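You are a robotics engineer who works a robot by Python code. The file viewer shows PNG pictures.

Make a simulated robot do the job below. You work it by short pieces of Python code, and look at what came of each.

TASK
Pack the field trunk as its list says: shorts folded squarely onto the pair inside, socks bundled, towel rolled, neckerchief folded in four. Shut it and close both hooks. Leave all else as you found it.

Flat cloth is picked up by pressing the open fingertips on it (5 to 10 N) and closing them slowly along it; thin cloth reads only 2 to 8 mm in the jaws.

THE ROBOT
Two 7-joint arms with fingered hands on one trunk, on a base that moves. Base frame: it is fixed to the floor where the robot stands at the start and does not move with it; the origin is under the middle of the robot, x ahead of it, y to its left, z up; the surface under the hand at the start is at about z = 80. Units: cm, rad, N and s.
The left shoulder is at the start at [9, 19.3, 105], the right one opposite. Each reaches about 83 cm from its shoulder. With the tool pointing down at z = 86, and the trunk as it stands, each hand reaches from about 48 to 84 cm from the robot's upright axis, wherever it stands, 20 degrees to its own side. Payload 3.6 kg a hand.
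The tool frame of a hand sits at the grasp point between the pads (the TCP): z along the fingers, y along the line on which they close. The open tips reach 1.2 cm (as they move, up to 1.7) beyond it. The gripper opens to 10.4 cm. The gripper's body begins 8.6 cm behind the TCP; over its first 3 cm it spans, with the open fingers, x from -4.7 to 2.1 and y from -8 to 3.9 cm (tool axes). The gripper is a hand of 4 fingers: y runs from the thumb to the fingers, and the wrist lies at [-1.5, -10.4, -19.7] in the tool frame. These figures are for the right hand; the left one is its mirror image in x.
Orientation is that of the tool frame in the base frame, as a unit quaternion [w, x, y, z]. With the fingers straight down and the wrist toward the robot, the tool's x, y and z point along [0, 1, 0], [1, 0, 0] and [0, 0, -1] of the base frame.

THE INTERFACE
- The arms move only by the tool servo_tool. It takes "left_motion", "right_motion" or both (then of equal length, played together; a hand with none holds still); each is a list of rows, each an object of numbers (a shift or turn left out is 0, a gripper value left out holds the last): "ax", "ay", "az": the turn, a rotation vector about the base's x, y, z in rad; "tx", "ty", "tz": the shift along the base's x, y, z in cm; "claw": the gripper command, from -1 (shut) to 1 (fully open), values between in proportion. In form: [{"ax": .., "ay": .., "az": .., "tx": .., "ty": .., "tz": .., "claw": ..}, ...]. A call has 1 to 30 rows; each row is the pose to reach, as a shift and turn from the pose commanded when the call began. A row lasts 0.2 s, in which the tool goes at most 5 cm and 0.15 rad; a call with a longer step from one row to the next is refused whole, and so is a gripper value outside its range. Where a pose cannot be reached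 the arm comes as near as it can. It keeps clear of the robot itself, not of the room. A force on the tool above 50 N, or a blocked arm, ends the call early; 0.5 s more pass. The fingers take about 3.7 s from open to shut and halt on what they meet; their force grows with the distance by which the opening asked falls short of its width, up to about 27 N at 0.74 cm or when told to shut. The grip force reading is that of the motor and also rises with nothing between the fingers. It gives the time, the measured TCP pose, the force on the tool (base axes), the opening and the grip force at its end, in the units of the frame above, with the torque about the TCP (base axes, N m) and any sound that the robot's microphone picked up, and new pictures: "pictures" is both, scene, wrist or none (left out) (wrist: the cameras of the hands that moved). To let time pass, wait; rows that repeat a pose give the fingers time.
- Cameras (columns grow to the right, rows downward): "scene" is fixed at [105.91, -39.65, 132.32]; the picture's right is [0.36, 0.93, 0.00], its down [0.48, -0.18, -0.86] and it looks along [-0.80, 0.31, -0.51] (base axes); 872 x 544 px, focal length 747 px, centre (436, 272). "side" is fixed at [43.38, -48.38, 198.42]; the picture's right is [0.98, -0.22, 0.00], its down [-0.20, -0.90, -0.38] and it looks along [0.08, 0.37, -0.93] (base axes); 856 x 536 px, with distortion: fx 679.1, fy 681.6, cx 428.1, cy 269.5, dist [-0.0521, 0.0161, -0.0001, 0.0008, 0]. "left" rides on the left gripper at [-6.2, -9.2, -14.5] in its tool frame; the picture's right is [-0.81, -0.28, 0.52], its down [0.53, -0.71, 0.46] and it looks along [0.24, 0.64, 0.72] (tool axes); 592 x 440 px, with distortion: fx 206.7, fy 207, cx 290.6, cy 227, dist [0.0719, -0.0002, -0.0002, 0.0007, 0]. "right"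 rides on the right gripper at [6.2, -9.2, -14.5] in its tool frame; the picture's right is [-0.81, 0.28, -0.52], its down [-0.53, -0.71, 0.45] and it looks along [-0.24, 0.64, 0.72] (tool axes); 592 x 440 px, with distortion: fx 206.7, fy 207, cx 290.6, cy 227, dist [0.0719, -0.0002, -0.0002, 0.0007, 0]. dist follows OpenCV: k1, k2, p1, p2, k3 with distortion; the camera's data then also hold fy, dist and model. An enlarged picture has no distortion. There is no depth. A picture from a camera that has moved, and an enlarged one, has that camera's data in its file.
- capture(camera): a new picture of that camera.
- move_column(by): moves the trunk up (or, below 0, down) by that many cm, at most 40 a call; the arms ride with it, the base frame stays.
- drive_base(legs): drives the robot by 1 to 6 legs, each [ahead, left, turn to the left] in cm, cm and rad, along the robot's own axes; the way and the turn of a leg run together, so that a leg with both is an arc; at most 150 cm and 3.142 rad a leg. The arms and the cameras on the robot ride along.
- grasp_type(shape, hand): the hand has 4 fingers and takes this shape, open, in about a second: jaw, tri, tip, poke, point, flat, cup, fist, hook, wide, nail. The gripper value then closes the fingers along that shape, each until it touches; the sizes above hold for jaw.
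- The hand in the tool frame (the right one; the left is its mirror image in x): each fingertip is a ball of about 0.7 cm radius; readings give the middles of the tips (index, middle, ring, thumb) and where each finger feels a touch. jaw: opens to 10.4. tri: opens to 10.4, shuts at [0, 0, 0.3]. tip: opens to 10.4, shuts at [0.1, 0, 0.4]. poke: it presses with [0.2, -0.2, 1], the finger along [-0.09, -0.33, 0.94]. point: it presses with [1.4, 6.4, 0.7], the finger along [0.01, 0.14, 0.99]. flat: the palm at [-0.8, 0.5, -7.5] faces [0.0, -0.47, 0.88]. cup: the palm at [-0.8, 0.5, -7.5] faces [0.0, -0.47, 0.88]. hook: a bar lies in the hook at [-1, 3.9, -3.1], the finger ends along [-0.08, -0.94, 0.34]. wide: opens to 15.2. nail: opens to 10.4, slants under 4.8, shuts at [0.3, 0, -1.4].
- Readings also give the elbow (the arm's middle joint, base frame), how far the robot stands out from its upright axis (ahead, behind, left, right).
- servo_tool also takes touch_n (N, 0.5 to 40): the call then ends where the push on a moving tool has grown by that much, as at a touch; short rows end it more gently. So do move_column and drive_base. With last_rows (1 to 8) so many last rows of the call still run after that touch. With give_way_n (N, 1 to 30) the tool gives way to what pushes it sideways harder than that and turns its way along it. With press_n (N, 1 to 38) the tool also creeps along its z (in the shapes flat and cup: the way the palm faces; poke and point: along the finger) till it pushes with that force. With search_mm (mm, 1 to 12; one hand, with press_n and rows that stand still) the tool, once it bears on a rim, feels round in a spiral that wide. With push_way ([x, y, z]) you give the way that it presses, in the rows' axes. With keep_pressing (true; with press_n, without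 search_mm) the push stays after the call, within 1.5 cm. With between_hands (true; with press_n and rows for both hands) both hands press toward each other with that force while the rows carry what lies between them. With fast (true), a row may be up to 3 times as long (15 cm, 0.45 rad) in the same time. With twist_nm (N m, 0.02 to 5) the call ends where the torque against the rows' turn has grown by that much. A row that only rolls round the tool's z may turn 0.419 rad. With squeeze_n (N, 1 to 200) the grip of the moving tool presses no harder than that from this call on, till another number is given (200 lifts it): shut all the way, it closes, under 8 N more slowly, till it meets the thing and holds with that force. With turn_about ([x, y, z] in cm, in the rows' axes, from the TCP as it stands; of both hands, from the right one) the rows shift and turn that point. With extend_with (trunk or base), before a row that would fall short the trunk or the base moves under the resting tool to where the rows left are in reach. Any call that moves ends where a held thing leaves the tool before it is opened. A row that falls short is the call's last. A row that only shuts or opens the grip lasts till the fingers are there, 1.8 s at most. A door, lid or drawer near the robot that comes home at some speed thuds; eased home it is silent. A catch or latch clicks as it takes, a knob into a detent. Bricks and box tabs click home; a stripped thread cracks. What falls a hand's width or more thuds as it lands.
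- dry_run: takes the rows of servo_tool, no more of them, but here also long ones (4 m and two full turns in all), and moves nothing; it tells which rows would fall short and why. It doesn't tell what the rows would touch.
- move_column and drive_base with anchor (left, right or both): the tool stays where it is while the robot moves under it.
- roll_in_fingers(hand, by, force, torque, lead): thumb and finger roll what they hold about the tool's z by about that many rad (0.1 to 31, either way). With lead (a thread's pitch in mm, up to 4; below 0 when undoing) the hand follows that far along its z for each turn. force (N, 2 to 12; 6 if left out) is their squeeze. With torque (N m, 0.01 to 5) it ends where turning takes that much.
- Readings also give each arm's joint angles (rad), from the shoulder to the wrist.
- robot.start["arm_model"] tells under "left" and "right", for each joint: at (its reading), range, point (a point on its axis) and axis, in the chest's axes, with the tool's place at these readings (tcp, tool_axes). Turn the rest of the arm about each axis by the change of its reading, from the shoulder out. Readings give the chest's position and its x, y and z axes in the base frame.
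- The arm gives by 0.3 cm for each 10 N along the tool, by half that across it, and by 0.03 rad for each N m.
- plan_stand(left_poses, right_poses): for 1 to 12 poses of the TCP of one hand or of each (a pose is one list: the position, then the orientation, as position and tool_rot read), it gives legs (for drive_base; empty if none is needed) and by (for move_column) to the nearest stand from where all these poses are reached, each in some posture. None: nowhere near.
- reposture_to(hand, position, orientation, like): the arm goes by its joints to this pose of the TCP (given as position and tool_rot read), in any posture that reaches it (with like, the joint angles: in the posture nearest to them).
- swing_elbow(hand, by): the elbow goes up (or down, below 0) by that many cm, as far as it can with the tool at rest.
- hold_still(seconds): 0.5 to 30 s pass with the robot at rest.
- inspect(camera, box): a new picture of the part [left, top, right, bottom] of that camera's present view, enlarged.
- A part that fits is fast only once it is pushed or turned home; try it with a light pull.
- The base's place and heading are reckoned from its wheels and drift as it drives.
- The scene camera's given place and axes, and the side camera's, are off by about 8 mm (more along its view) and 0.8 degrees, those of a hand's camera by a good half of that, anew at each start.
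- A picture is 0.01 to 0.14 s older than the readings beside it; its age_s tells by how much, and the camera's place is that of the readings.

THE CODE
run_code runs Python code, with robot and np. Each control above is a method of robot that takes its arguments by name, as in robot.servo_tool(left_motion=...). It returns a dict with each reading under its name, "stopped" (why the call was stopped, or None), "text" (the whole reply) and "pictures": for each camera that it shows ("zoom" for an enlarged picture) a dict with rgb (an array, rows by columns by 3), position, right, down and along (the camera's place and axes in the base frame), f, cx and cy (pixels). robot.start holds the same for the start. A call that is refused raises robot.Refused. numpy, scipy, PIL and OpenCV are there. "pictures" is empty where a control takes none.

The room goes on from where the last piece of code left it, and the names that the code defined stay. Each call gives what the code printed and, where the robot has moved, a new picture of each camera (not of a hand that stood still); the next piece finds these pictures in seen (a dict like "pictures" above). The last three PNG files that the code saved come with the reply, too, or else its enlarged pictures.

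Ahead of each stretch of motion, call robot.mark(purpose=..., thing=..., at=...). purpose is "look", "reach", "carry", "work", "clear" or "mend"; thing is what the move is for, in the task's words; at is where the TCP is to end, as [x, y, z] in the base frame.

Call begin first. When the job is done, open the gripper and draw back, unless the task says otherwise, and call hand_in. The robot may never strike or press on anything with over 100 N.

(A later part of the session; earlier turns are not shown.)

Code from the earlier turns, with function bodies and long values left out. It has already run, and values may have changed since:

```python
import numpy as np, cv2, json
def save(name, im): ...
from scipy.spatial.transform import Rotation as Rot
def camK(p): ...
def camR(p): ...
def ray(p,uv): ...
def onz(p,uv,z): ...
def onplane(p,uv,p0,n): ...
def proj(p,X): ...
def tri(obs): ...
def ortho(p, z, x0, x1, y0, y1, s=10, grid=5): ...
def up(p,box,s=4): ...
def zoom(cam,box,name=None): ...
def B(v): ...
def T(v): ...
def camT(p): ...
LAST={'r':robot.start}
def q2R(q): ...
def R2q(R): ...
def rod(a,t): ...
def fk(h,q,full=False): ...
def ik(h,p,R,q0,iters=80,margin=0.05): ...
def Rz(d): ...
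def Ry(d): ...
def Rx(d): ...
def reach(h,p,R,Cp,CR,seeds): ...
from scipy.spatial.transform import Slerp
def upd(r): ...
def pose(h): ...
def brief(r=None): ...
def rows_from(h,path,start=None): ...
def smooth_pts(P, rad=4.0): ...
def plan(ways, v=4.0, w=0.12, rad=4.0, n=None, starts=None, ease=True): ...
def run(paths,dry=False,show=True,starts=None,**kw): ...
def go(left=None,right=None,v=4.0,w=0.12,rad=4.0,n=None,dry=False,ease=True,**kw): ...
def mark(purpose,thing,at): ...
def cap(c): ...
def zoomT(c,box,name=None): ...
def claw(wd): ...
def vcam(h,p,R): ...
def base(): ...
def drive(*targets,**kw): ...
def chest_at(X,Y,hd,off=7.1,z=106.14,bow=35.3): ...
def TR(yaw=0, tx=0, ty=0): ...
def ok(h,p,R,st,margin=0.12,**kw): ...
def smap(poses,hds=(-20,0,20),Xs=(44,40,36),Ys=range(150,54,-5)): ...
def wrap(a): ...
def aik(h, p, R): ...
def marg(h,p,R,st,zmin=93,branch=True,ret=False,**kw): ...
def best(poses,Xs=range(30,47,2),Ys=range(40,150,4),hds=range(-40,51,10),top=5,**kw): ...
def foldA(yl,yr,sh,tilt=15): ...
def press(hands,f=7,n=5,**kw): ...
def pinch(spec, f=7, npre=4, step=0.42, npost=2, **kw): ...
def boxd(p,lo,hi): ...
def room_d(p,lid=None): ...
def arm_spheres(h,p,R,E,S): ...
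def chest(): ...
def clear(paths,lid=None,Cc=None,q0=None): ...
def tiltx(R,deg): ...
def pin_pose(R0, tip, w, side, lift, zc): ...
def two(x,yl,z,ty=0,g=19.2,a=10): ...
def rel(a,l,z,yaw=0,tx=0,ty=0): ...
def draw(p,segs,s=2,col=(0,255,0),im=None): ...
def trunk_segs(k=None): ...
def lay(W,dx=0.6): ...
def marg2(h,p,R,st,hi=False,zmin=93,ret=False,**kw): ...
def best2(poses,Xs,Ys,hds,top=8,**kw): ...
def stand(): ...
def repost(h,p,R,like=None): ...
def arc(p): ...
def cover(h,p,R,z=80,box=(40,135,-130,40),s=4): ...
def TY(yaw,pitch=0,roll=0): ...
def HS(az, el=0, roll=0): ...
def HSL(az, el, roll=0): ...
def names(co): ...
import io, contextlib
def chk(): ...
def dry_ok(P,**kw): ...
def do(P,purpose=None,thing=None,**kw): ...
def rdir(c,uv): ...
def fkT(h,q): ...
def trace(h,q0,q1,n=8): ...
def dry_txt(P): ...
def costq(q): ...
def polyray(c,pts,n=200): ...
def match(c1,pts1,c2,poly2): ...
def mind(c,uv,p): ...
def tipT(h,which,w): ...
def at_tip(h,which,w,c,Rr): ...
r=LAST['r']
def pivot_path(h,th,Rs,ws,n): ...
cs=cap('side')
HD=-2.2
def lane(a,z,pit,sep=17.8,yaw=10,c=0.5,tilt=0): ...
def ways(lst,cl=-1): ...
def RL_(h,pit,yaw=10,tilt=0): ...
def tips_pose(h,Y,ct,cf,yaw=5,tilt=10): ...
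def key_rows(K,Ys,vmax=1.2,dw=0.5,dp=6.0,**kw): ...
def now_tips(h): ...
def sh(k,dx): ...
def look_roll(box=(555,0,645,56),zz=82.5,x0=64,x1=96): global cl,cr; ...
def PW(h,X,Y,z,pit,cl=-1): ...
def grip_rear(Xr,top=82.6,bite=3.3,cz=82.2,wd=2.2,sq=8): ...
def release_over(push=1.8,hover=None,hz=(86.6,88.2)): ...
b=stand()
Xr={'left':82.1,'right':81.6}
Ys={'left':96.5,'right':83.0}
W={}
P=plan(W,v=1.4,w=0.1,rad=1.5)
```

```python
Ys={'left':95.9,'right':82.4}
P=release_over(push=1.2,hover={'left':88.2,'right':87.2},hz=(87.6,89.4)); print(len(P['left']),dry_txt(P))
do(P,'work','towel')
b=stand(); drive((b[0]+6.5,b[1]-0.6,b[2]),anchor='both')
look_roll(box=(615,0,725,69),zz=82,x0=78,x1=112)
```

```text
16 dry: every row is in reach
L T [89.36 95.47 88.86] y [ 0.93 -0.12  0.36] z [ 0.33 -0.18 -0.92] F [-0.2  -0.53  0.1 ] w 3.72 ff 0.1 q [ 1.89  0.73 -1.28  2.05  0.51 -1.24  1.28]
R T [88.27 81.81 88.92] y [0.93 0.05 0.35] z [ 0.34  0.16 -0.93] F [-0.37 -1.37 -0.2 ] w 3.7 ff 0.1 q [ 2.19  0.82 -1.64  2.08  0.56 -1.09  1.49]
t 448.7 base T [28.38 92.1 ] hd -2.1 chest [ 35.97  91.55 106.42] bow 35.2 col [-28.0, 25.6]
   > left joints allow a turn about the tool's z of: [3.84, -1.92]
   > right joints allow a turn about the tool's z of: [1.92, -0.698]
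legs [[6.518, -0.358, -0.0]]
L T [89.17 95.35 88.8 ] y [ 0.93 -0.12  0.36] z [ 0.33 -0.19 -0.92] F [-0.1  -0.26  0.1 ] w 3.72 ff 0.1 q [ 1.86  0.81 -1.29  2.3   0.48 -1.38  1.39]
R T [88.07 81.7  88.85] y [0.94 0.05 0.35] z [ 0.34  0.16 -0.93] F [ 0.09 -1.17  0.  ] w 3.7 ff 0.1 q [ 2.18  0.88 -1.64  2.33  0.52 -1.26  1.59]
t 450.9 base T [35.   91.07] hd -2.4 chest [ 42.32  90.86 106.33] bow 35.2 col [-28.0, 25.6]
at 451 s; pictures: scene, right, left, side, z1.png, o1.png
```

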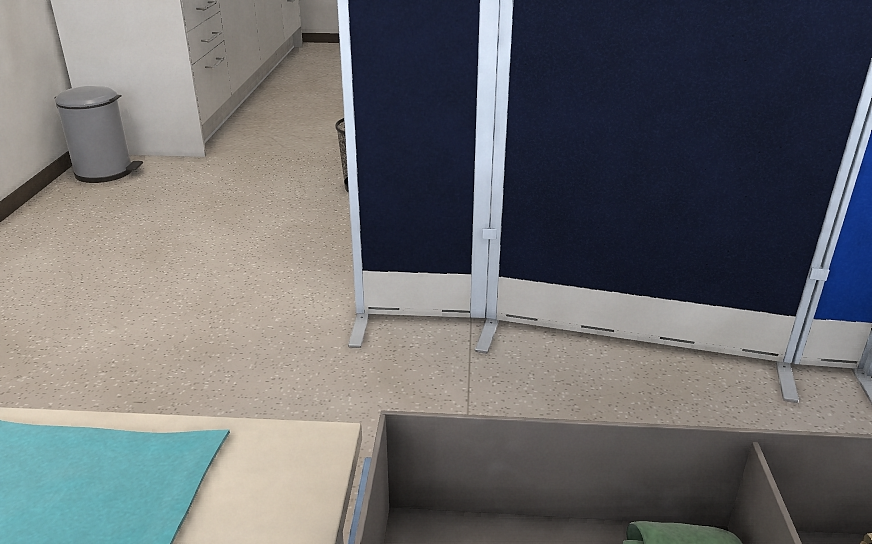

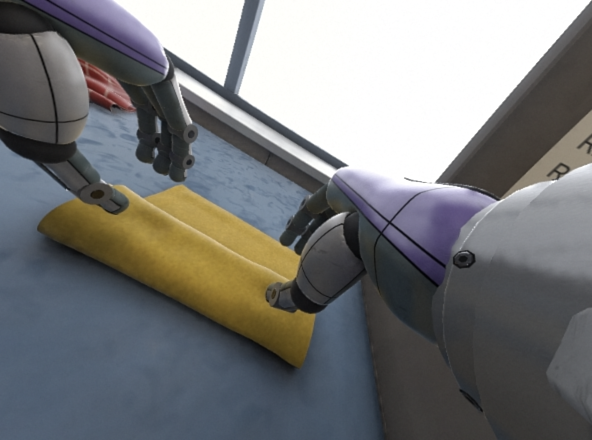

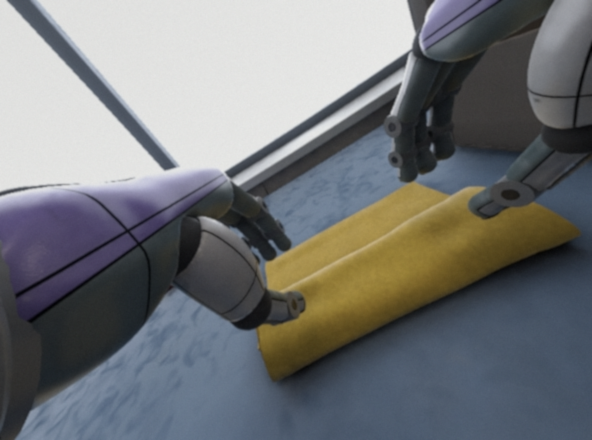

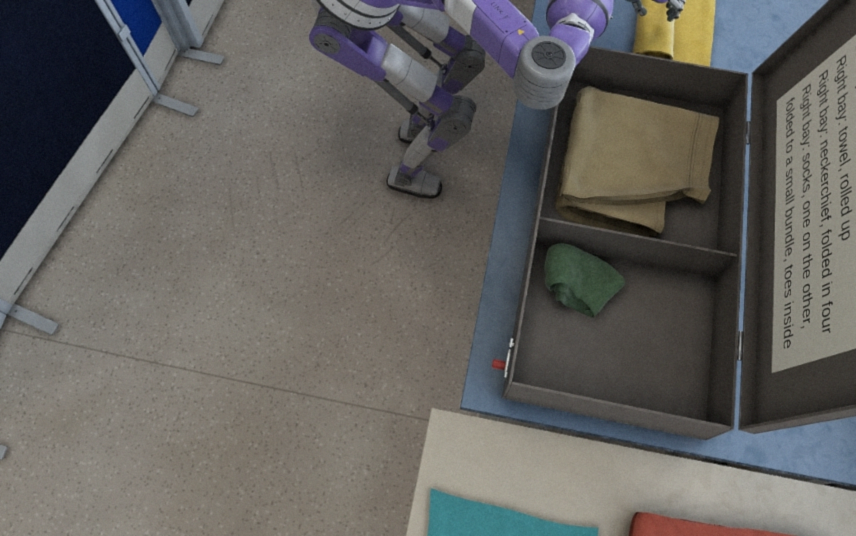

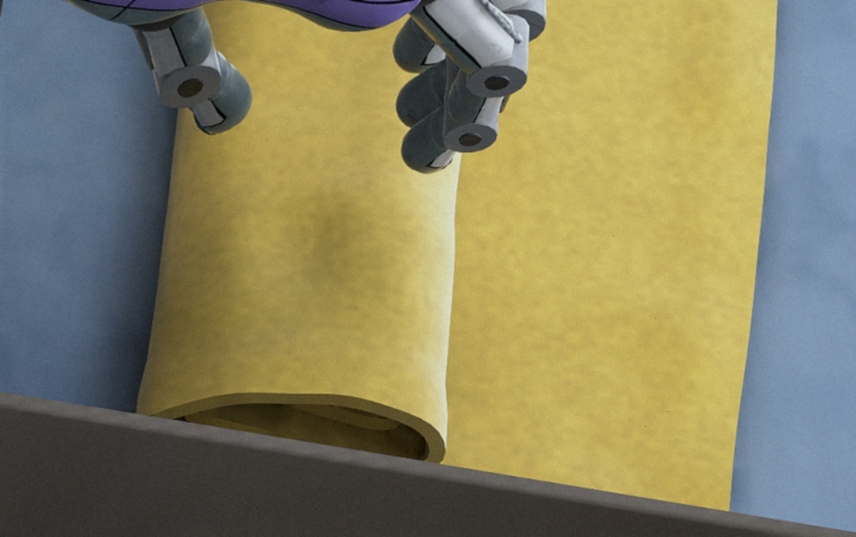

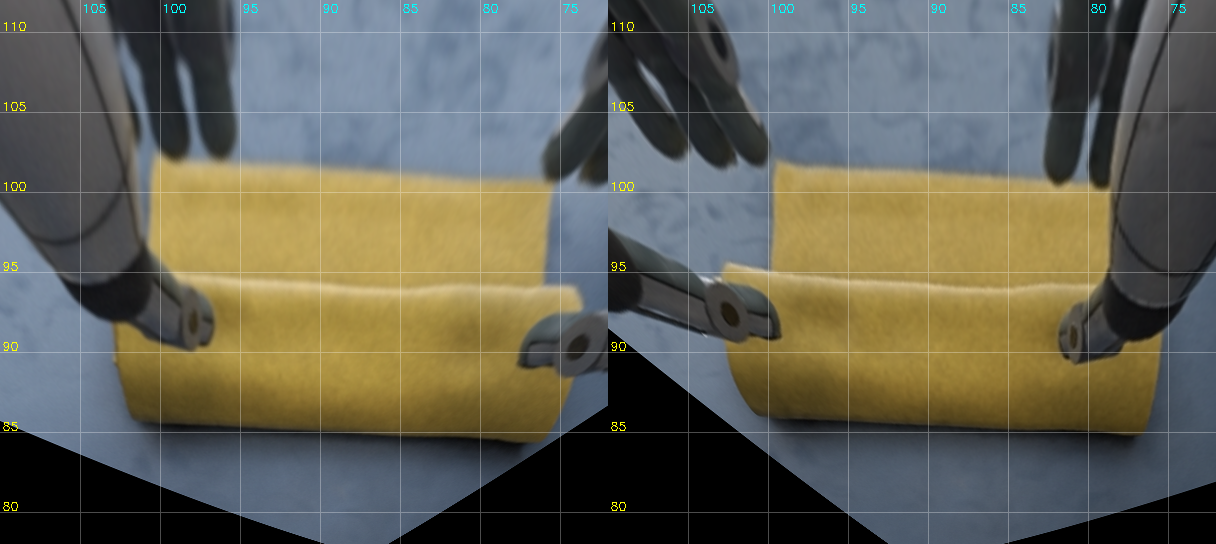

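```python
Xr={'left':86.1,'right':85.4}
Ys={'left':96.0,'right':82.5}
P=grip_rear(Xr,top=83.7,bite=5.0,cz=82.6,wd=3.4); print(len(P['left']),dry_txt(P))
do(P,'work','towel',squeeze_n=8)
W={}
for h,dx in (('left',0.4),('right',0)):
    x=Xr[h]; y=Ys[h]-0.4
    W[h]=[PW(h,x+3.8,y-0.2,85.6,12),PW(h,x+7.6+dx/2,y-0.5,87.2,-8),PW(h,x+12.0+dx,y-0.8,86.4,-26),PW(h,x+13.8+dx,y-0.9,84.6,-34)]
P=plan(W,v=1.4,w=0.1,rad=1.5); print(len(P['left']),dry_txt(P)); clear(P)
do(P,'work','towel')
look_roll(box=(635,0,745,69),zz=83,x0=84,x1=114)
```

```text
16 dry: every row is in reach
STOPPED: stopped in row 9 (right hand): the arm was blocked (forearm on something outside); the commanded pose is now the measured one
L T [87.86 95.48 82.8 ] y [ 0.9  -0.12  0.42] z [ 0.39 -0.18 -0.9 ] F [-0.46 -0.43  0.4 ] w 4.2 ff 5.7 q [ 1.68  0.83 -1.38  2.33  0.16 -1.32  1.46]
R T [87.46 81.98 83.66] y [0.9  0.04 0.43] z [ 0.41  0.16 -0.9 ] F [-0.   -1.21  0.1 ] w 4.34 ff 5.6 q [ 2.01  0.87 -1.72  2.35  0.19 -1.26  1.7 ]
t 452.9 base T [35.01 91.07] hd -2.4 chest [ 42.2   90.84 106.31] bow 35.2 col [-28.0, 25.6]
   > left joints allow a turn about the tool's z of: [1.047, -1.396]
   > right joints allow a turn about the tool's z of: [1.396, -1.396]
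   > the right forearm leant on something, up to 42 N
   > hardest press of base, trunk or arm so far: 42 N
   > stops so far: 1
   > stopped in row 9 (right hand): the arm was blocked (forearm on something outside); the commanded pose is now the measured one
14 dry: every row is in reach
left least clearance (np.float64(5.7), 'thumbbase', 'table', 0) joint margin 0.2 end q [ 2.1   0.16 -1.24  0.63  1.41 -1.55  0.48]
right least clearance (np.float64(0.2), 'fore2', 'lwall', 0) joint margin 0.18 end q [ 2.2   0.25 -1.58  0.73  1.73 -1.44  0.51]
L T [100.32  94.75  84.59] y [ 0.83 -0.12 -0.55] z [-0.56 -0.15 -0.81] F [ 0.21 -0.46 -0.5 ] w 0.0 ff 2.9 q [ 2.1   0.15 -1.21  0.62  1.39 -1.57  0.46]
R T [99.27 81.19 84.47] y [ 0.83  0.06 -0.55] z [-0.55  0.2  -0.81] F [-0.68 -1.41 -0.2 ] w 0.0 ff 2.8 q [ 2.19  0.25 -1.53  0.73  1.69 -1.46  0.5 ]
t 456.2 base T [35.02 91.07] hd -2.4 chest [ 42.31  90.84 106.32] bow 35.2 col [-28.0, 25.6]
   > left joints allow a turn about the tool's z of: [0.524, -0.349]
   > right joints allow a turn about the tool's z of: [0.524, -0.524]
   > the right forearm leant on something, up to 12 N
   > hardest press of base, trunk or arm so far: 42 N
   > stops so far: 1
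at 458 s; hardest press of base, trunk or arm so far: 42 N; pictures: scene, right, left, side, z1.png, o1.png
```

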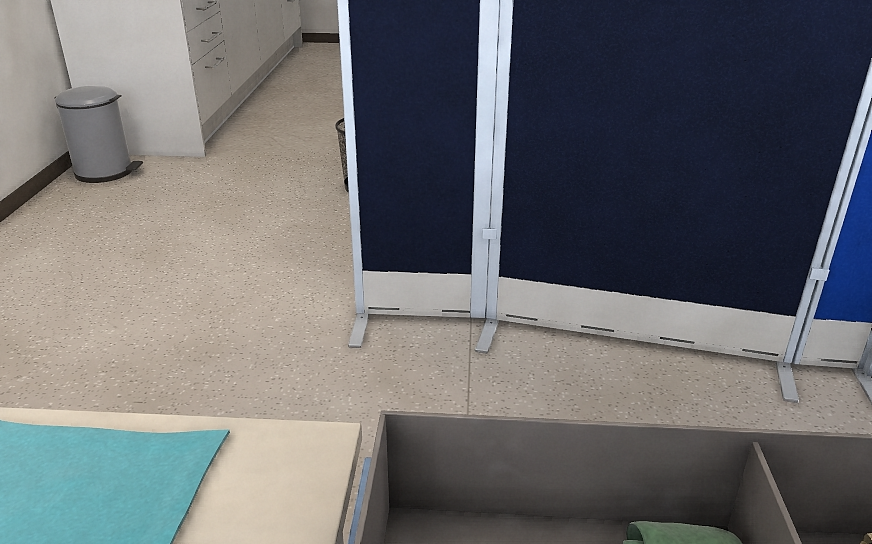

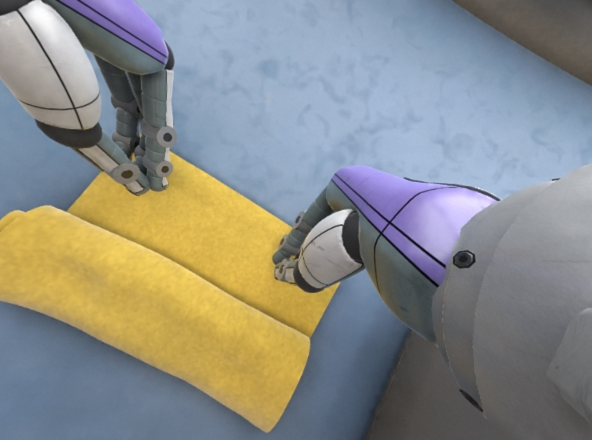

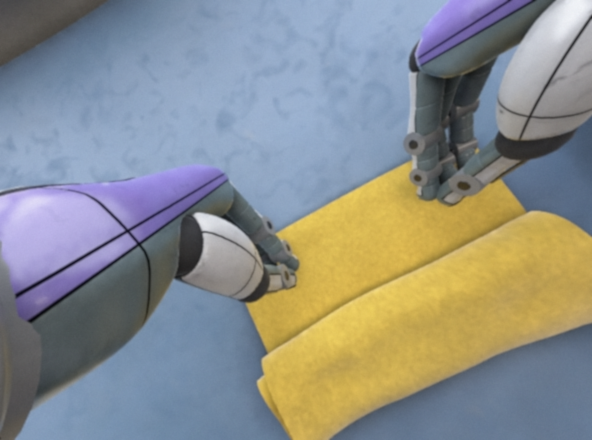

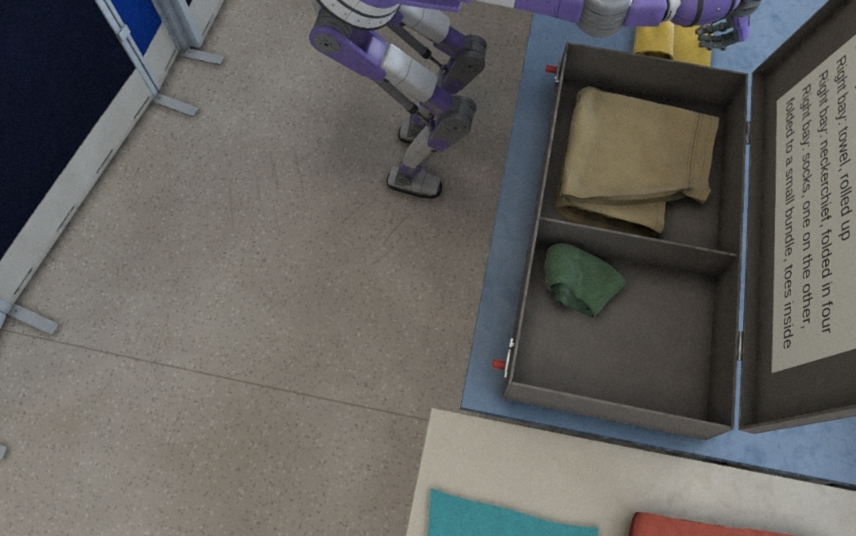

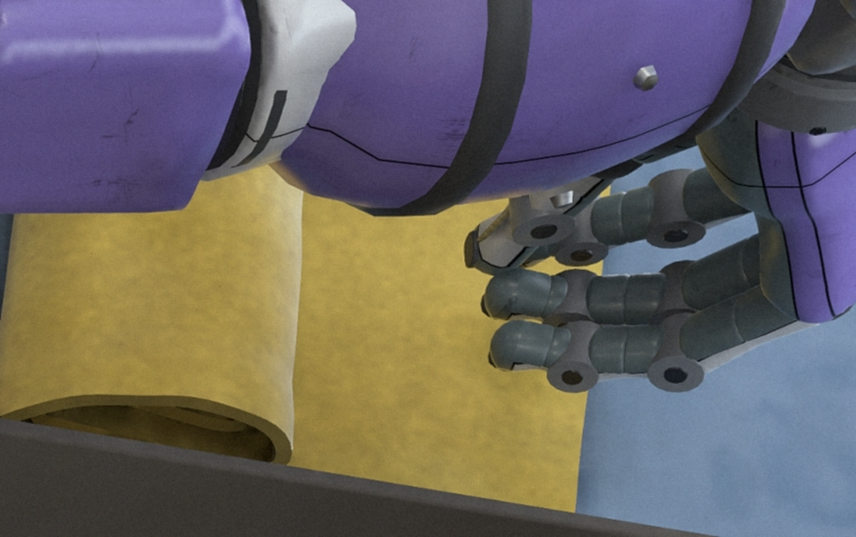

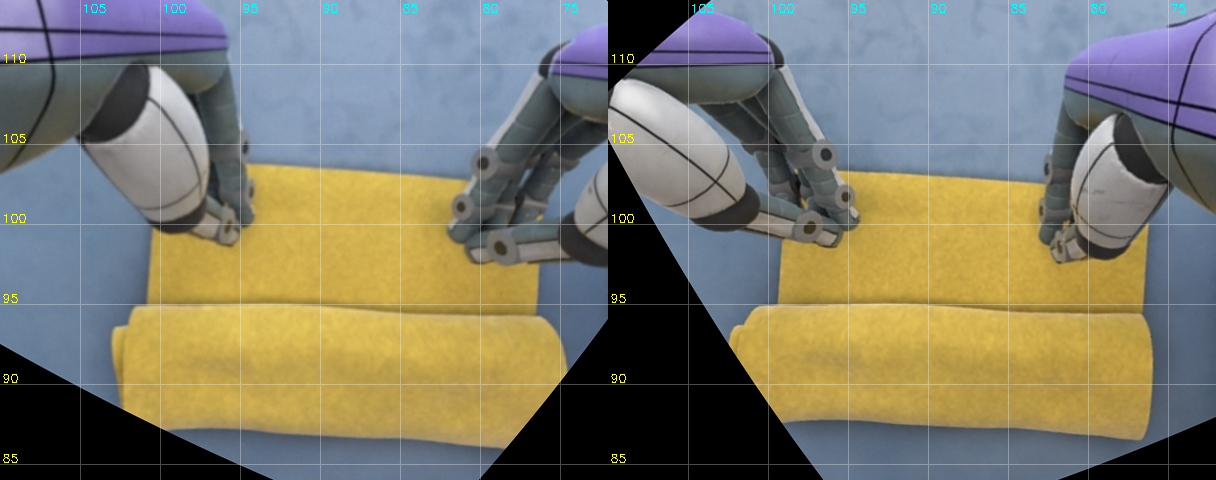

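```python
cs2=cap('side')
import cv2
a=cv2.cvtColor(cs['rgb'],cv2.COLOR_RGB2GRAY).astype(np.float32); b_=cv2.cvtColor(cs2['rgb'],cv2.COLOR_RGB2GRAY).astype(np.float32)
for box in [(490,330,560,410),(690,380,780,440),(535,58,575,100)]:
    x0,y0,x1,y1=box; print(cv2.phaseCorrelate(a[y0:y1,x0:x1],b_[y0:y1,x0:x1]))
import re
def clr(P,**kw):
    buf=io.StringIO()
    with contextlib.redirect_stdout(buf): out=clear(P,**kw)
    t=buf.getvalue(); vals=[float(x) for x in re.findall(r'least clearance \(np.float64\(([-0-9.]+)\)',t)]
    return min(vals),t
def do(P,purpose=None,thing=None,minclr=2.0,allow_stop=False,**kw):
    chk()
    assert dry_ok(P), 'path would fall short'
    if minclr is not None:
        m,t=clr(P)
        assert m>=minclr, t
    if purpose:
        h=list(P)[0]; mark(purpose,thing,P[h][-1][0])
    out=run(P,**kw)
    s=LAST['r'].get('stopped')
    if s and not allow_stop and 'touch_n' not in kw: raise RuntimeError('stopped: '+str(s))
    return out
def grip_rear(Xr,top=82.6,bite=3.3,cz=82.2,wd=2.2,tz=80.95,pre=None):
    K={}
    for h in ('left','right'):
        x=Xr[h]
        K[h]=[now_tips(h)]+([pre[h]] if pre else [])+[((x-1.3,top+2.6),(x+bite+0.2,top+3.4)),((x-1.2,tz),(x+bite,top)),((x+0.4,tz+0.3),(x+0.4+wd,cz))]
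    P=key_rows(K,Ys,vmax=2.0,dw=0.56)
    for h in P: P[h]+=[(P[h][-1][0],P[h][-1][1],-1)]*2
    return P
Xr={'left':87.2,'right':86.5}; Ys={'left':96.3,'right':83.0}
pre={'left':((96,87.3),(99.5,87)),'right':((95,87.3),(98.5,87))}
for tz,top,cz in [(81.3,83.2,82.6),(81.6,83.2,82.7),(81.8,83.2,82.8)]:
    P=grip_rear(Xr,top=top,bite=5.2,cz=cz,wd=3.4,tz=tz,pre=pre); print(len(P['left']),clr(P)[1])
```

```text
((0.04616748785606717, -0.011925688327750095), 0.9974269765946601)
((-0.02700261561816575, -0.007599991309046317), 0.9381177171071371)
((-0.29345163137047336, 0.41524738986650434), 0.9668553696738349)
24 left least clearance (np.float64(5.6), 'thumbbase', 'table', 23) joint margin 0.27 end q [ 1.75  0.82 -1.35  2.24  0.39 -1.28  1.4 ]
right least clearance (np.float64(0.7), 'fore2', 'lwall', 23) joint margin 0.26 end q [ 2.09  0.82 -1.74  2.25  0.41 -1.19  1.65]

24 left least clearance (np.float64(6.1), 'thumbbase', 'table', 20) joint margin 0.29 end q [ 1.77  0.81 -1.33  2.21  0.48 -1.29  1.38]
right least clearance (np.float64(1.5), 'fore2', 'lwall', 18) joint margin 0.28 end q [ 2.12  0.82 -1.73  2.22  0.51 -1.17  1.62]

24 left least clearance (np.float64(6.4), 'thumbbase', 'table', 18) joint margin 0.3 end q [ 1.79  0.81 -1.33  2.2   0.53 -1.29  1.36]
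right least clearance (np.float64(1.9), 'fore2', 'lwall', 15) joint margin 0.3 end q [ 2.13  0.82 -1.72  2.21  0.56 -1.17  1.6 ]
at 459 s; hardest press of base, trunk or arm so far: 42 N; pictures: none, as the robot has not moved
```

```python
HT={'left':(8,16),'right':(0,2)}
def RL_(h,pit,yaw=None,tilt=None):
    s=1 if h=='left' else -1; yaw,tilt=HT[h]
    return Rz(HD)@Ry(-pit)@Rx(-s*tilt)@TY(-s*yaw,0)
Ys={'left':96.6,'right':83.0}
for tz,top,cz in [(81.3,83.2,82.6),(81.6,83.2,82.7)]:
    P=grip_rear(Xr,top=top,bite=5.2,cz=cz,wd=3.4,tz=tz,pre=pre); print(len(P['left']),clr(P)[1])
    print(min(np.linalg.norm((a[0]+a[1]@np.array([-6.2,-9.2,-14.5]))-(b[0]+b[1]@np.array([6.2,-9.2,-14.5]))) for a,b in zip(P['left'],P['right'])))
```

```text
24 left least clearance (np.float64(5.3), 'thumbbase', 'table', 23) joint margin 0.27 end q [ 1.62  0.89 -1.23  2.24  0.41 -1.1   1.32]
right least clearance (np.float64(3.4), 'fore2', 'lwall', 23) joint margin 0.28 end q [ 2.23  0.68 -1.87  2.22  0.48 -1.39  1.77]

7.3481836584793765
24 left least clearance (np.float64(5.8), 'thumbbase', 'table', 15) joint margin 0.29 end q [ 1.66  0.88 -1.22  2.21  0.51 -1.12  1.3 ]
right least clearance (np.float64(4.0), 'fore2', 'lwall', 15) joint margin 0.3 end q [ 2.24  0.68 -1.85  2.2   0.57 -1.37  1.73]

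7.3481836584793765
at 459 s; hardest press of base, trunk or arm so far: 42 N; pictures: none, as the robot has not moved
```

```python
P=grip_rear(Xr,top=83.2,bite=5.2,cz=82.6,wd=3.4,tz=81.3,pre=pre)
do(P,'mend','towel',squeeze_n=8)
r=LAST['r']; assert min(r['left_gripper_width'],r['right_gripper_width'])>0.6
W={}
for h,dx in (('left',0.3),('right',0)):
    x=Xr[h]; y=Ys[h]-0.5
    W[h]=[PW(h,x+3.8,y-0.2,85.8,6),PW(h,x+7.6+dx/2,y-0.5,87.3,-12),PW(h,x+11.8+dx,y-0.8,86.5,-28),PW(h,x+13.4+dx,y-0.9,84.7,-35)]
P=plan(W,v=1.4,w=0.1,rad=1.5); print(len(P['left']))
do(P,'work','towel')
look_roll(box=(635,0,745,69),zz=83,x0=84,x1=114)
```

```text
Traceback (most recent call last):
  File "code179", line 2, in <module>
    do(P,'mend','towel',squeeze_n=8)
    ~~^^^^^^^^^^^^^^^^^^^^^^^^^^^^^^
  File "code177", line 20, in do
    out=run(P,**kw)
  File "code8", line 77, in run
    r=upd(robot.servo_tool(**{h+'_motion':rows_from(h,[p[i] for i in ii],st[h]) for h,p in paths.items()},**kw))
          ~~~~~~~~~~~~~~~~^^^^^^^^^^^^^^^^^^^^^^^^^^^^^^^^^^^^^^^^^^^^^^^^^^^^^^^^^^^^^^^^^^^^^^^^^^^^^^^^^^^^^
Refused: row 1 steps farther than a row can; nothing moved
at 459 s; hardest press of base, trunk or arm so far: 42 N; pictures: scene, side
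```

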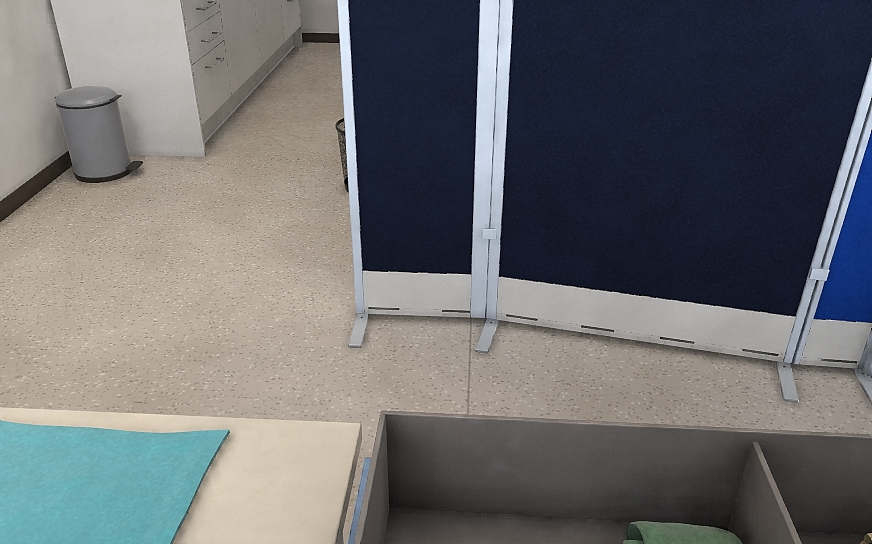

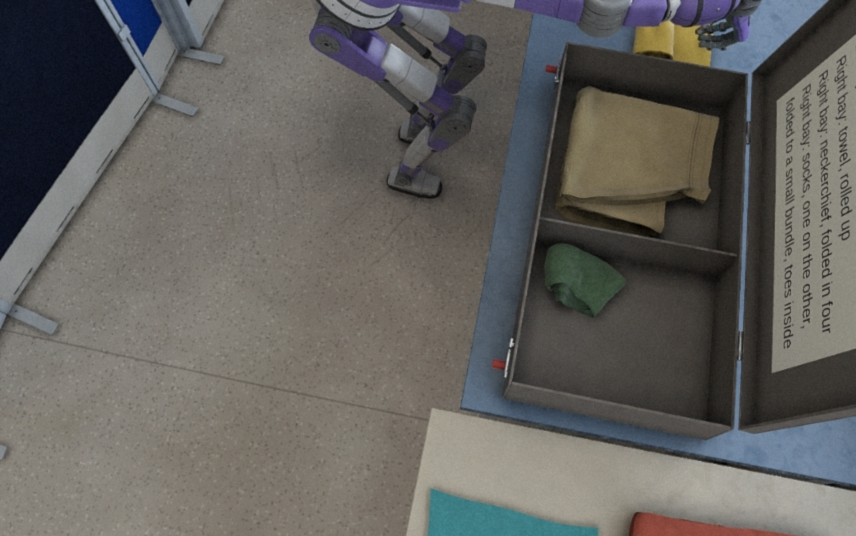

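```python
def grip_rear2(Xr,top=83.2,bite=5.2,cz=82.6,wd=3.4,tz=81.3,lift=True):
    K={}; W={}
    for h in ('left','right'):
        x=Xr[h]
        K[h]=[((x-1.3,top+2.6),(x+bite+0.2,top+3.4)),((x-1.2,tz),(x+bite,top)),((x+0.4,tz+0.3),(x+0.4+wd,cz))]
        hp=tips_pose(h,Ys[h],*K[h][0]); p,Rr=pose(h)
        mid=(p+hp[0])/2; mid[2]=max(p[2],hp[0][2])+(1.8 if lift else 0)
        Rm=Slerp([0,1],Rot.from_matrix([Rr,hp[1]]))(0.5).as_matrix()
        W[h]=[(mid,Rm,claw(3)),hp[:3]]
    A=plan(W,v=2.5,w=0.13,rad=2); P=key_rows(K,Ys,vmax=1.6,dw=0.56)
    for h in P: P[h]=A[h]+P[h]+[(P[h][-1][0],P[h][-1][1],-1)]*2
    return P
P=grip_rear2(Xr); print(len(P['left']))
do(P,'mend','towel',squeeze_n=8)
r=LAST['r']; assert min(r['left_gripper_width'],r['right_gripper_width'])>0.6
W={}
for h,dx in (('left',0.3),('right',0)):
    x=Xr[h]; y=Ys[h]-0.5
    W[h]=[PW(h,x+3.8,y-0.2,85.8,6),PW(h,x+7.6+dx/2,y-0.5,87.3,-12),PW(h,x+11.8+dx,y-0.8,86.5,-28),PW(h,x+13.4+dx,y-0.9,84.7,-35)]
P=plan(W,v=1.4,w=0.1,rad=1.5); print(len(P['left']))
do(P,'work','towel')
look_roll(box=(635,0,745,69),zz=83,x0=84,x1=114)
```

```text
19
L T [89.27 96.14 82.5 ] y [ 0.93 -0.17  0.32] z [ 0.26 -0.28 -0.92] F [ 0.4  -1.36  2.9 ] w 2.09 ff 7.6 q [ 1.66  0.9  -1.27  2.24  0.4  -1.09  1.35]
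R T [88.51 82.51 82.51] y [ 0.96 -0.04  0.29] z [ 0.29  0.02 -0.96] F [ 0.16 -0.59  2.1 ] w 1.99 ff 8.0 q [ 2.21  0.68 -1.86  2.23  0.46 -1.4   1.77]
t 464.1 base T [35.02 91.07] hd -2.4 chest [ 42.27  90.86 106.44] bow 35.2 col [-28.0, 25.6]
   > left joints allow a turn about the tool's z of: [0.698, -1.745]
   > right joints allow a turn about the tool's z of: [1.396, -1.222]
   > hardest press of base, trunk or arm so far: 42 N
   > stops so far: 1
13
L T [100.99  95.19  84.64] y [ 0.83 -0.17 -0.53] z [-0.56 -0.26 -0.79] F [ 0.04 -0.09 -1.  ] w 1.22 ff 7.5 q [ 2.08  0.19 -1.19  0.59  1.48 -1.51  0.41]
R T [99.88 81.64 84.56] y [ 0.82 -0.03 -0.57] z [-0.57  0.05 -0.82] F [-0.44 -0.97 -0.6 ] w 1.63 ff 7.8 q [ 2.22  0.04 -1.64  0.43  1.65 -1.53  0.42]
t 467.5 base T [35.02 91.07] hd -2.4 chest [ 42.27  90.86 106.55] bow 35.1 col [-28.0, 25.6]
   > left joints allow a turn about the tool's z of: [0.349, -0.349]
   > right joints allow a turn about the tool's z of: [0.175, -0.349]
   > hardest press of base, trunk or arm so far: 42 N
   > stops so far: 1
at 468 s; hardest press of base, trunk or arm so far: 42 N; pictures: scene, right, left, side, z1.png, o1.png
```

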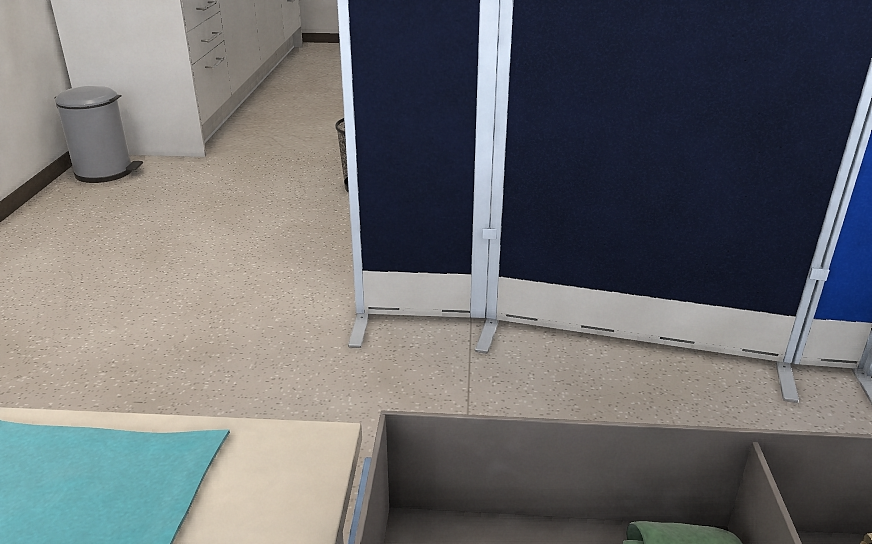

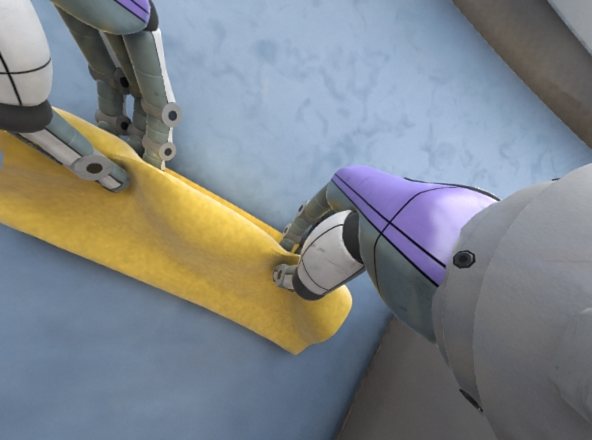

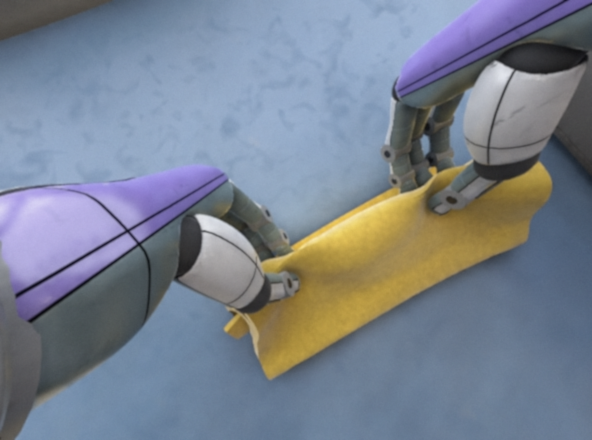

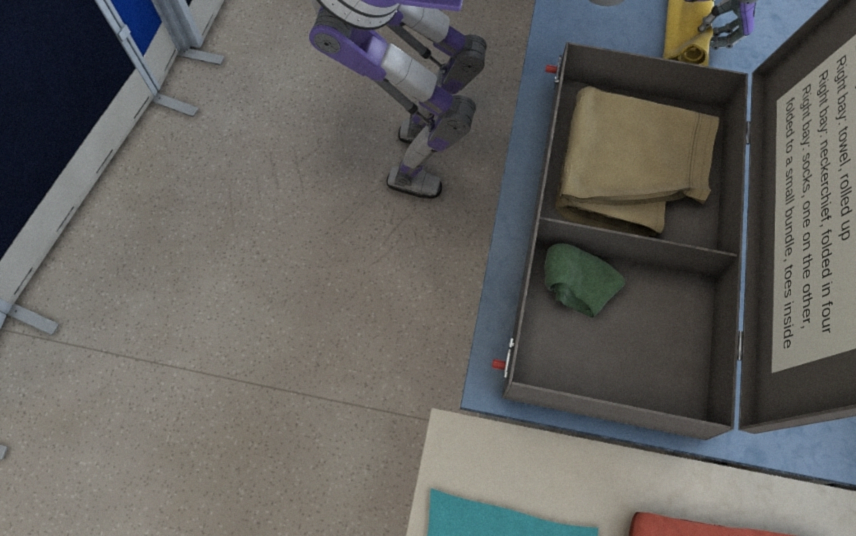

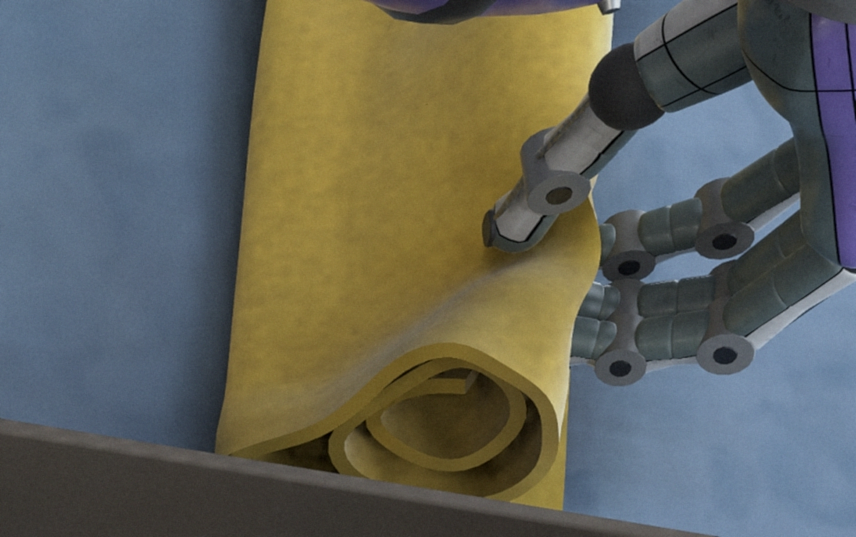

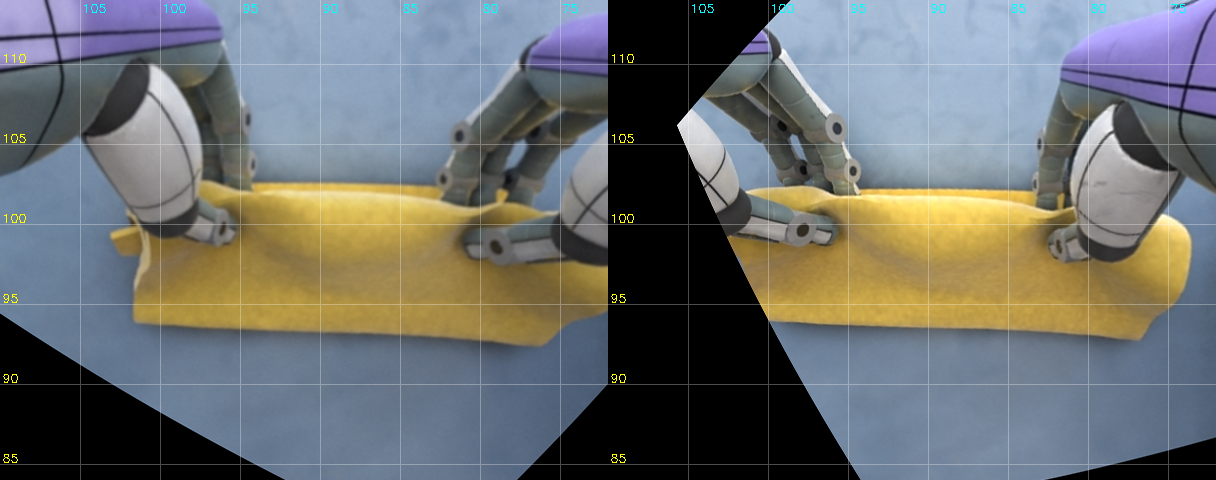

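```python
W={}
for h in ('left','right'):
    p,_=pose(h)
    W[h]=[PW(h,p[0]-1.5,p[1]+0.1,86.6,-34),PW(h,p[0]-4.2,p[1]+0.3,86.2,-38),PW(h,p[0]-4.2,p[1]+0.3,84.6,-42)]
P=plan(W,v=1.3,w=0.1,rad=1.2); print(len(P['left']))
do(P,'work','towel')
look_roll(box=(635,0,745,69),zz=83,x0=84,x1=114)
```

```text
7
L T [96.72 95.51 84.58] y [ 0.76 -0.16 -0.63] z [-0.65 -0.25 -0.71] F [ 0.08 -0.18 -0.9 ] w 1.1 ff 8.6 q [ 2.05  0.3  -1.22  0.82  1.56 -1.61  0.58]
R T [95.76 81.92 84.69] y [ 0.74 -0.03 -0.67] z [-0.67  0.06 -0.74] F [-0.54 -1.23 -0.3 ] w 1.63 ff 8.3 q [ 2.23  0.15 -1.66  0.67  1.74 -1.62  0.55]
t 469.4 base T [35.02 91.07] hd -2.4 chest [ 42.31  90.85 106.31] bow 35.2 col [-28.0, 25.6]
   > left joints allow a turn about the tool's z of: [0.698, -0.698]
   > right joints allow a turn about the tool's z of: [0.524, -0.698]
   > hardest press of base, trunk or arm so far: 42 N
   > stops so far: 1
at 469 s; hardest press of base, trunk or arm so far: 42 N; pictures: scene, right, left, side, z1.png, o1.png
```

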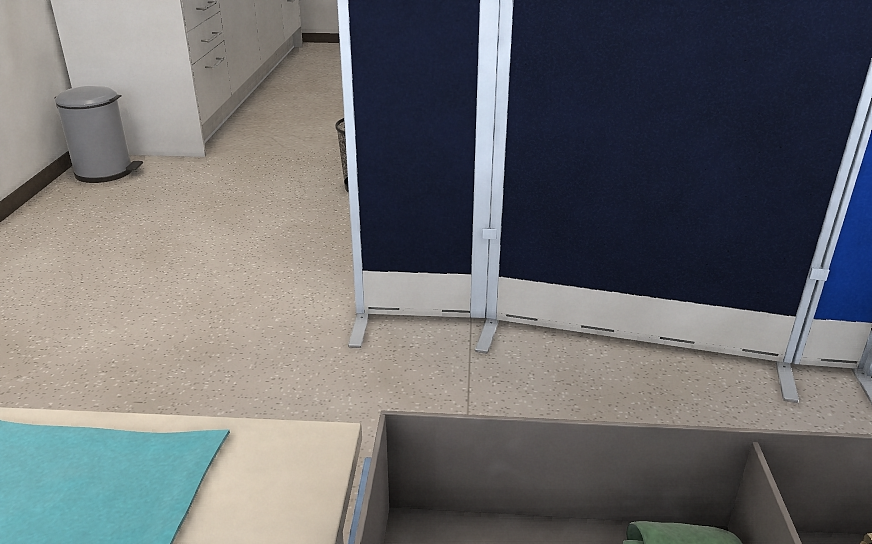

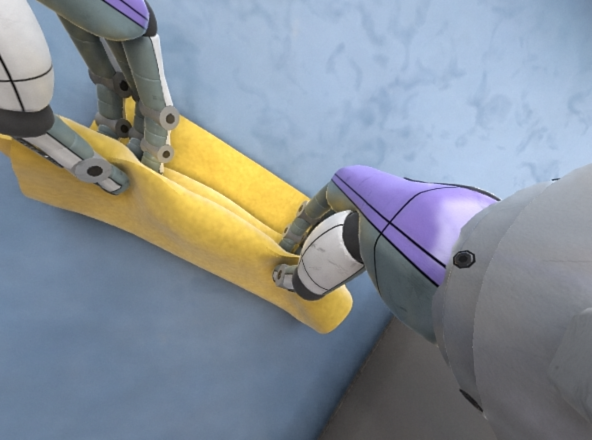

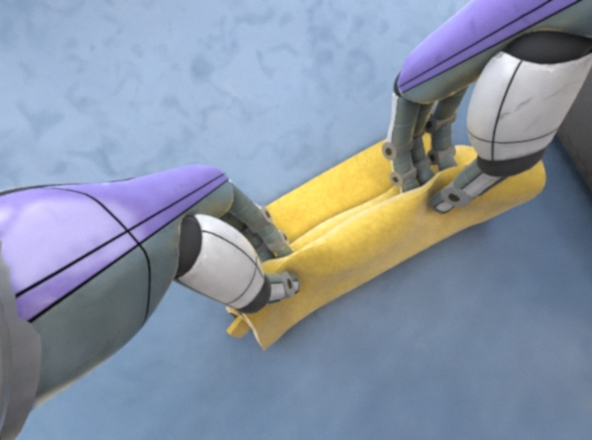

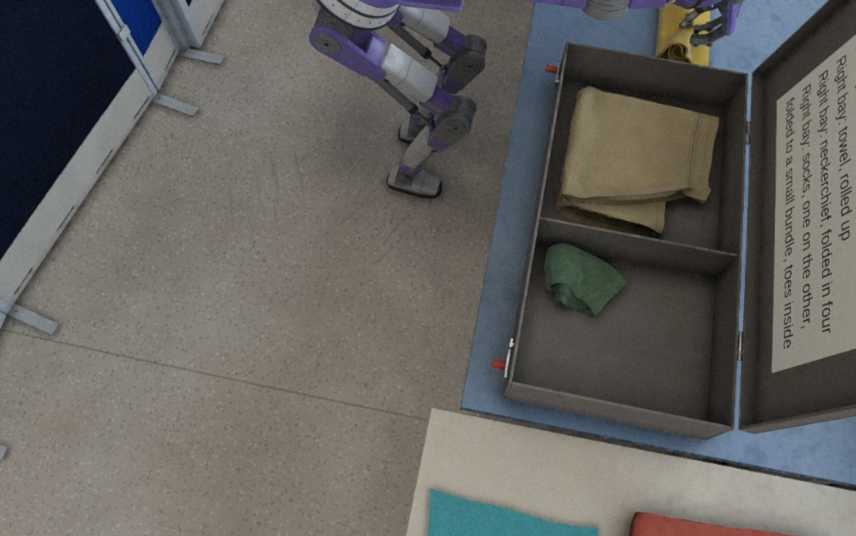

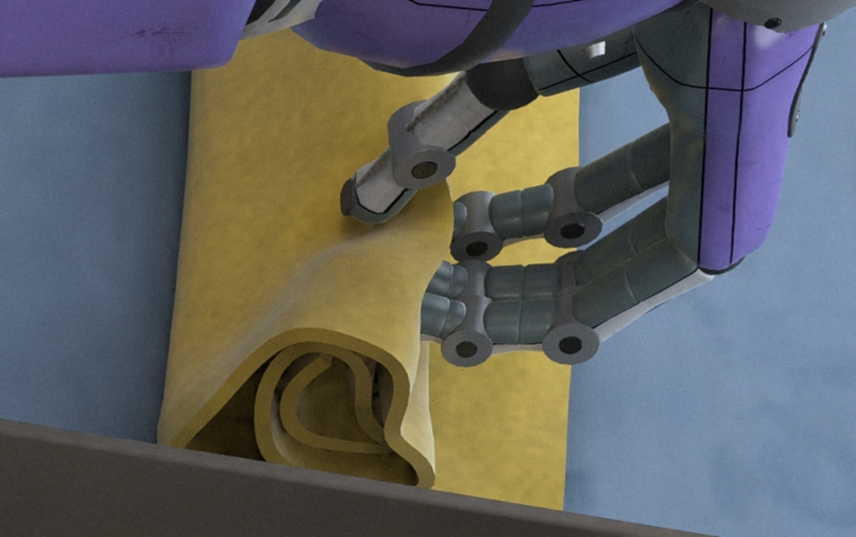

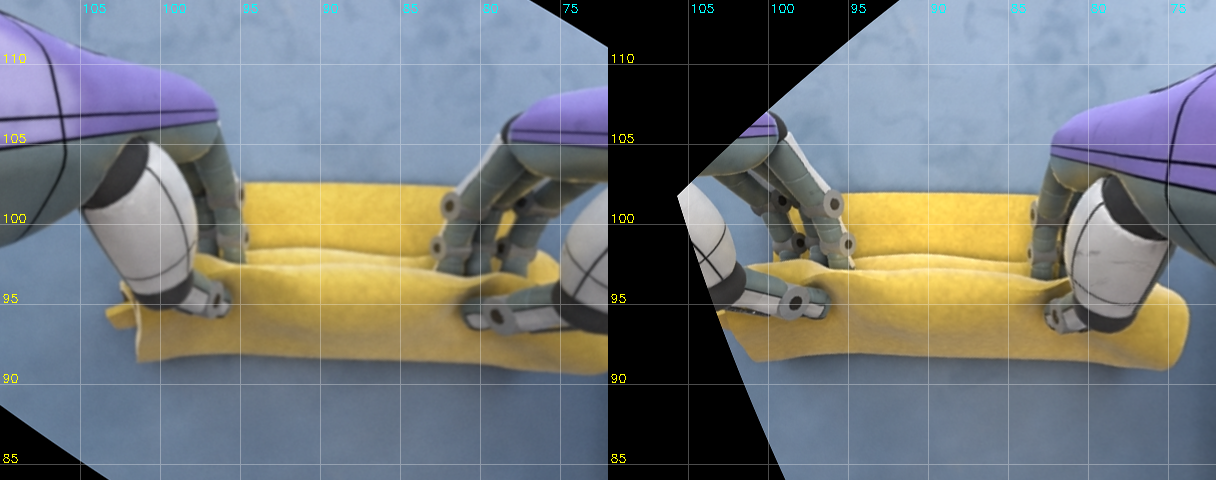

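```python
import inspect as _i
chk()
brief()
print(Ys)
```

```text
L T [96.72 95.51 84.58] y [ 0.76 -0.16 -0.63] z [-0.65 -0.25 -0.71] F [ 0.08 -0.18 -0.9 ] w 1.1 ff 8.6 q [ 2.05  0.3  -1.22  0.82  1.56 -1.61  0.58]
R T [95.76 81.92 84.69] y [ 0.74 -0.03 -0.67] z [-0.67  0.06 -0.74] F [-0.54 -1.23 -0.3 ] w 1.63 ff 8.3 q [ 2.23  0.15 -1.66  0.67  1.74 -1.62  0.55]
t 469.4 base T [35.02 91.07] hd -2.4 chest [ 42.31  90.85 106.31] bow 35.2 col [-28.0, 25.6]
   > left joints allow a turn about the tool's z of: [0.698, -0.698]
   > right joints allow a turn about the tool's z of: [0.524, -0.698]
   > hardest press of base, trunk or arm so far: 42 N
   > stops so far: 1
{'left': 96.6, 'right': 83.0}
at 469 s; hardest press of base, trunk or arm so far: 42 N; pictures: none, as the robot has not moved
```

```python
cr=cap('right'); cl=cap('left'); cs=cap('side')
save('a.png',np.hstack([cl['rgb'],cr['rgb']]))
zoomT('side',[620,0,760,88],'z1.png')
save('b.png',cs['rgb'])
```

```text
at 469 s; hardest press of base, trunk or arm so far: 42 N; pictures: a.png, z1.png, b.png
```

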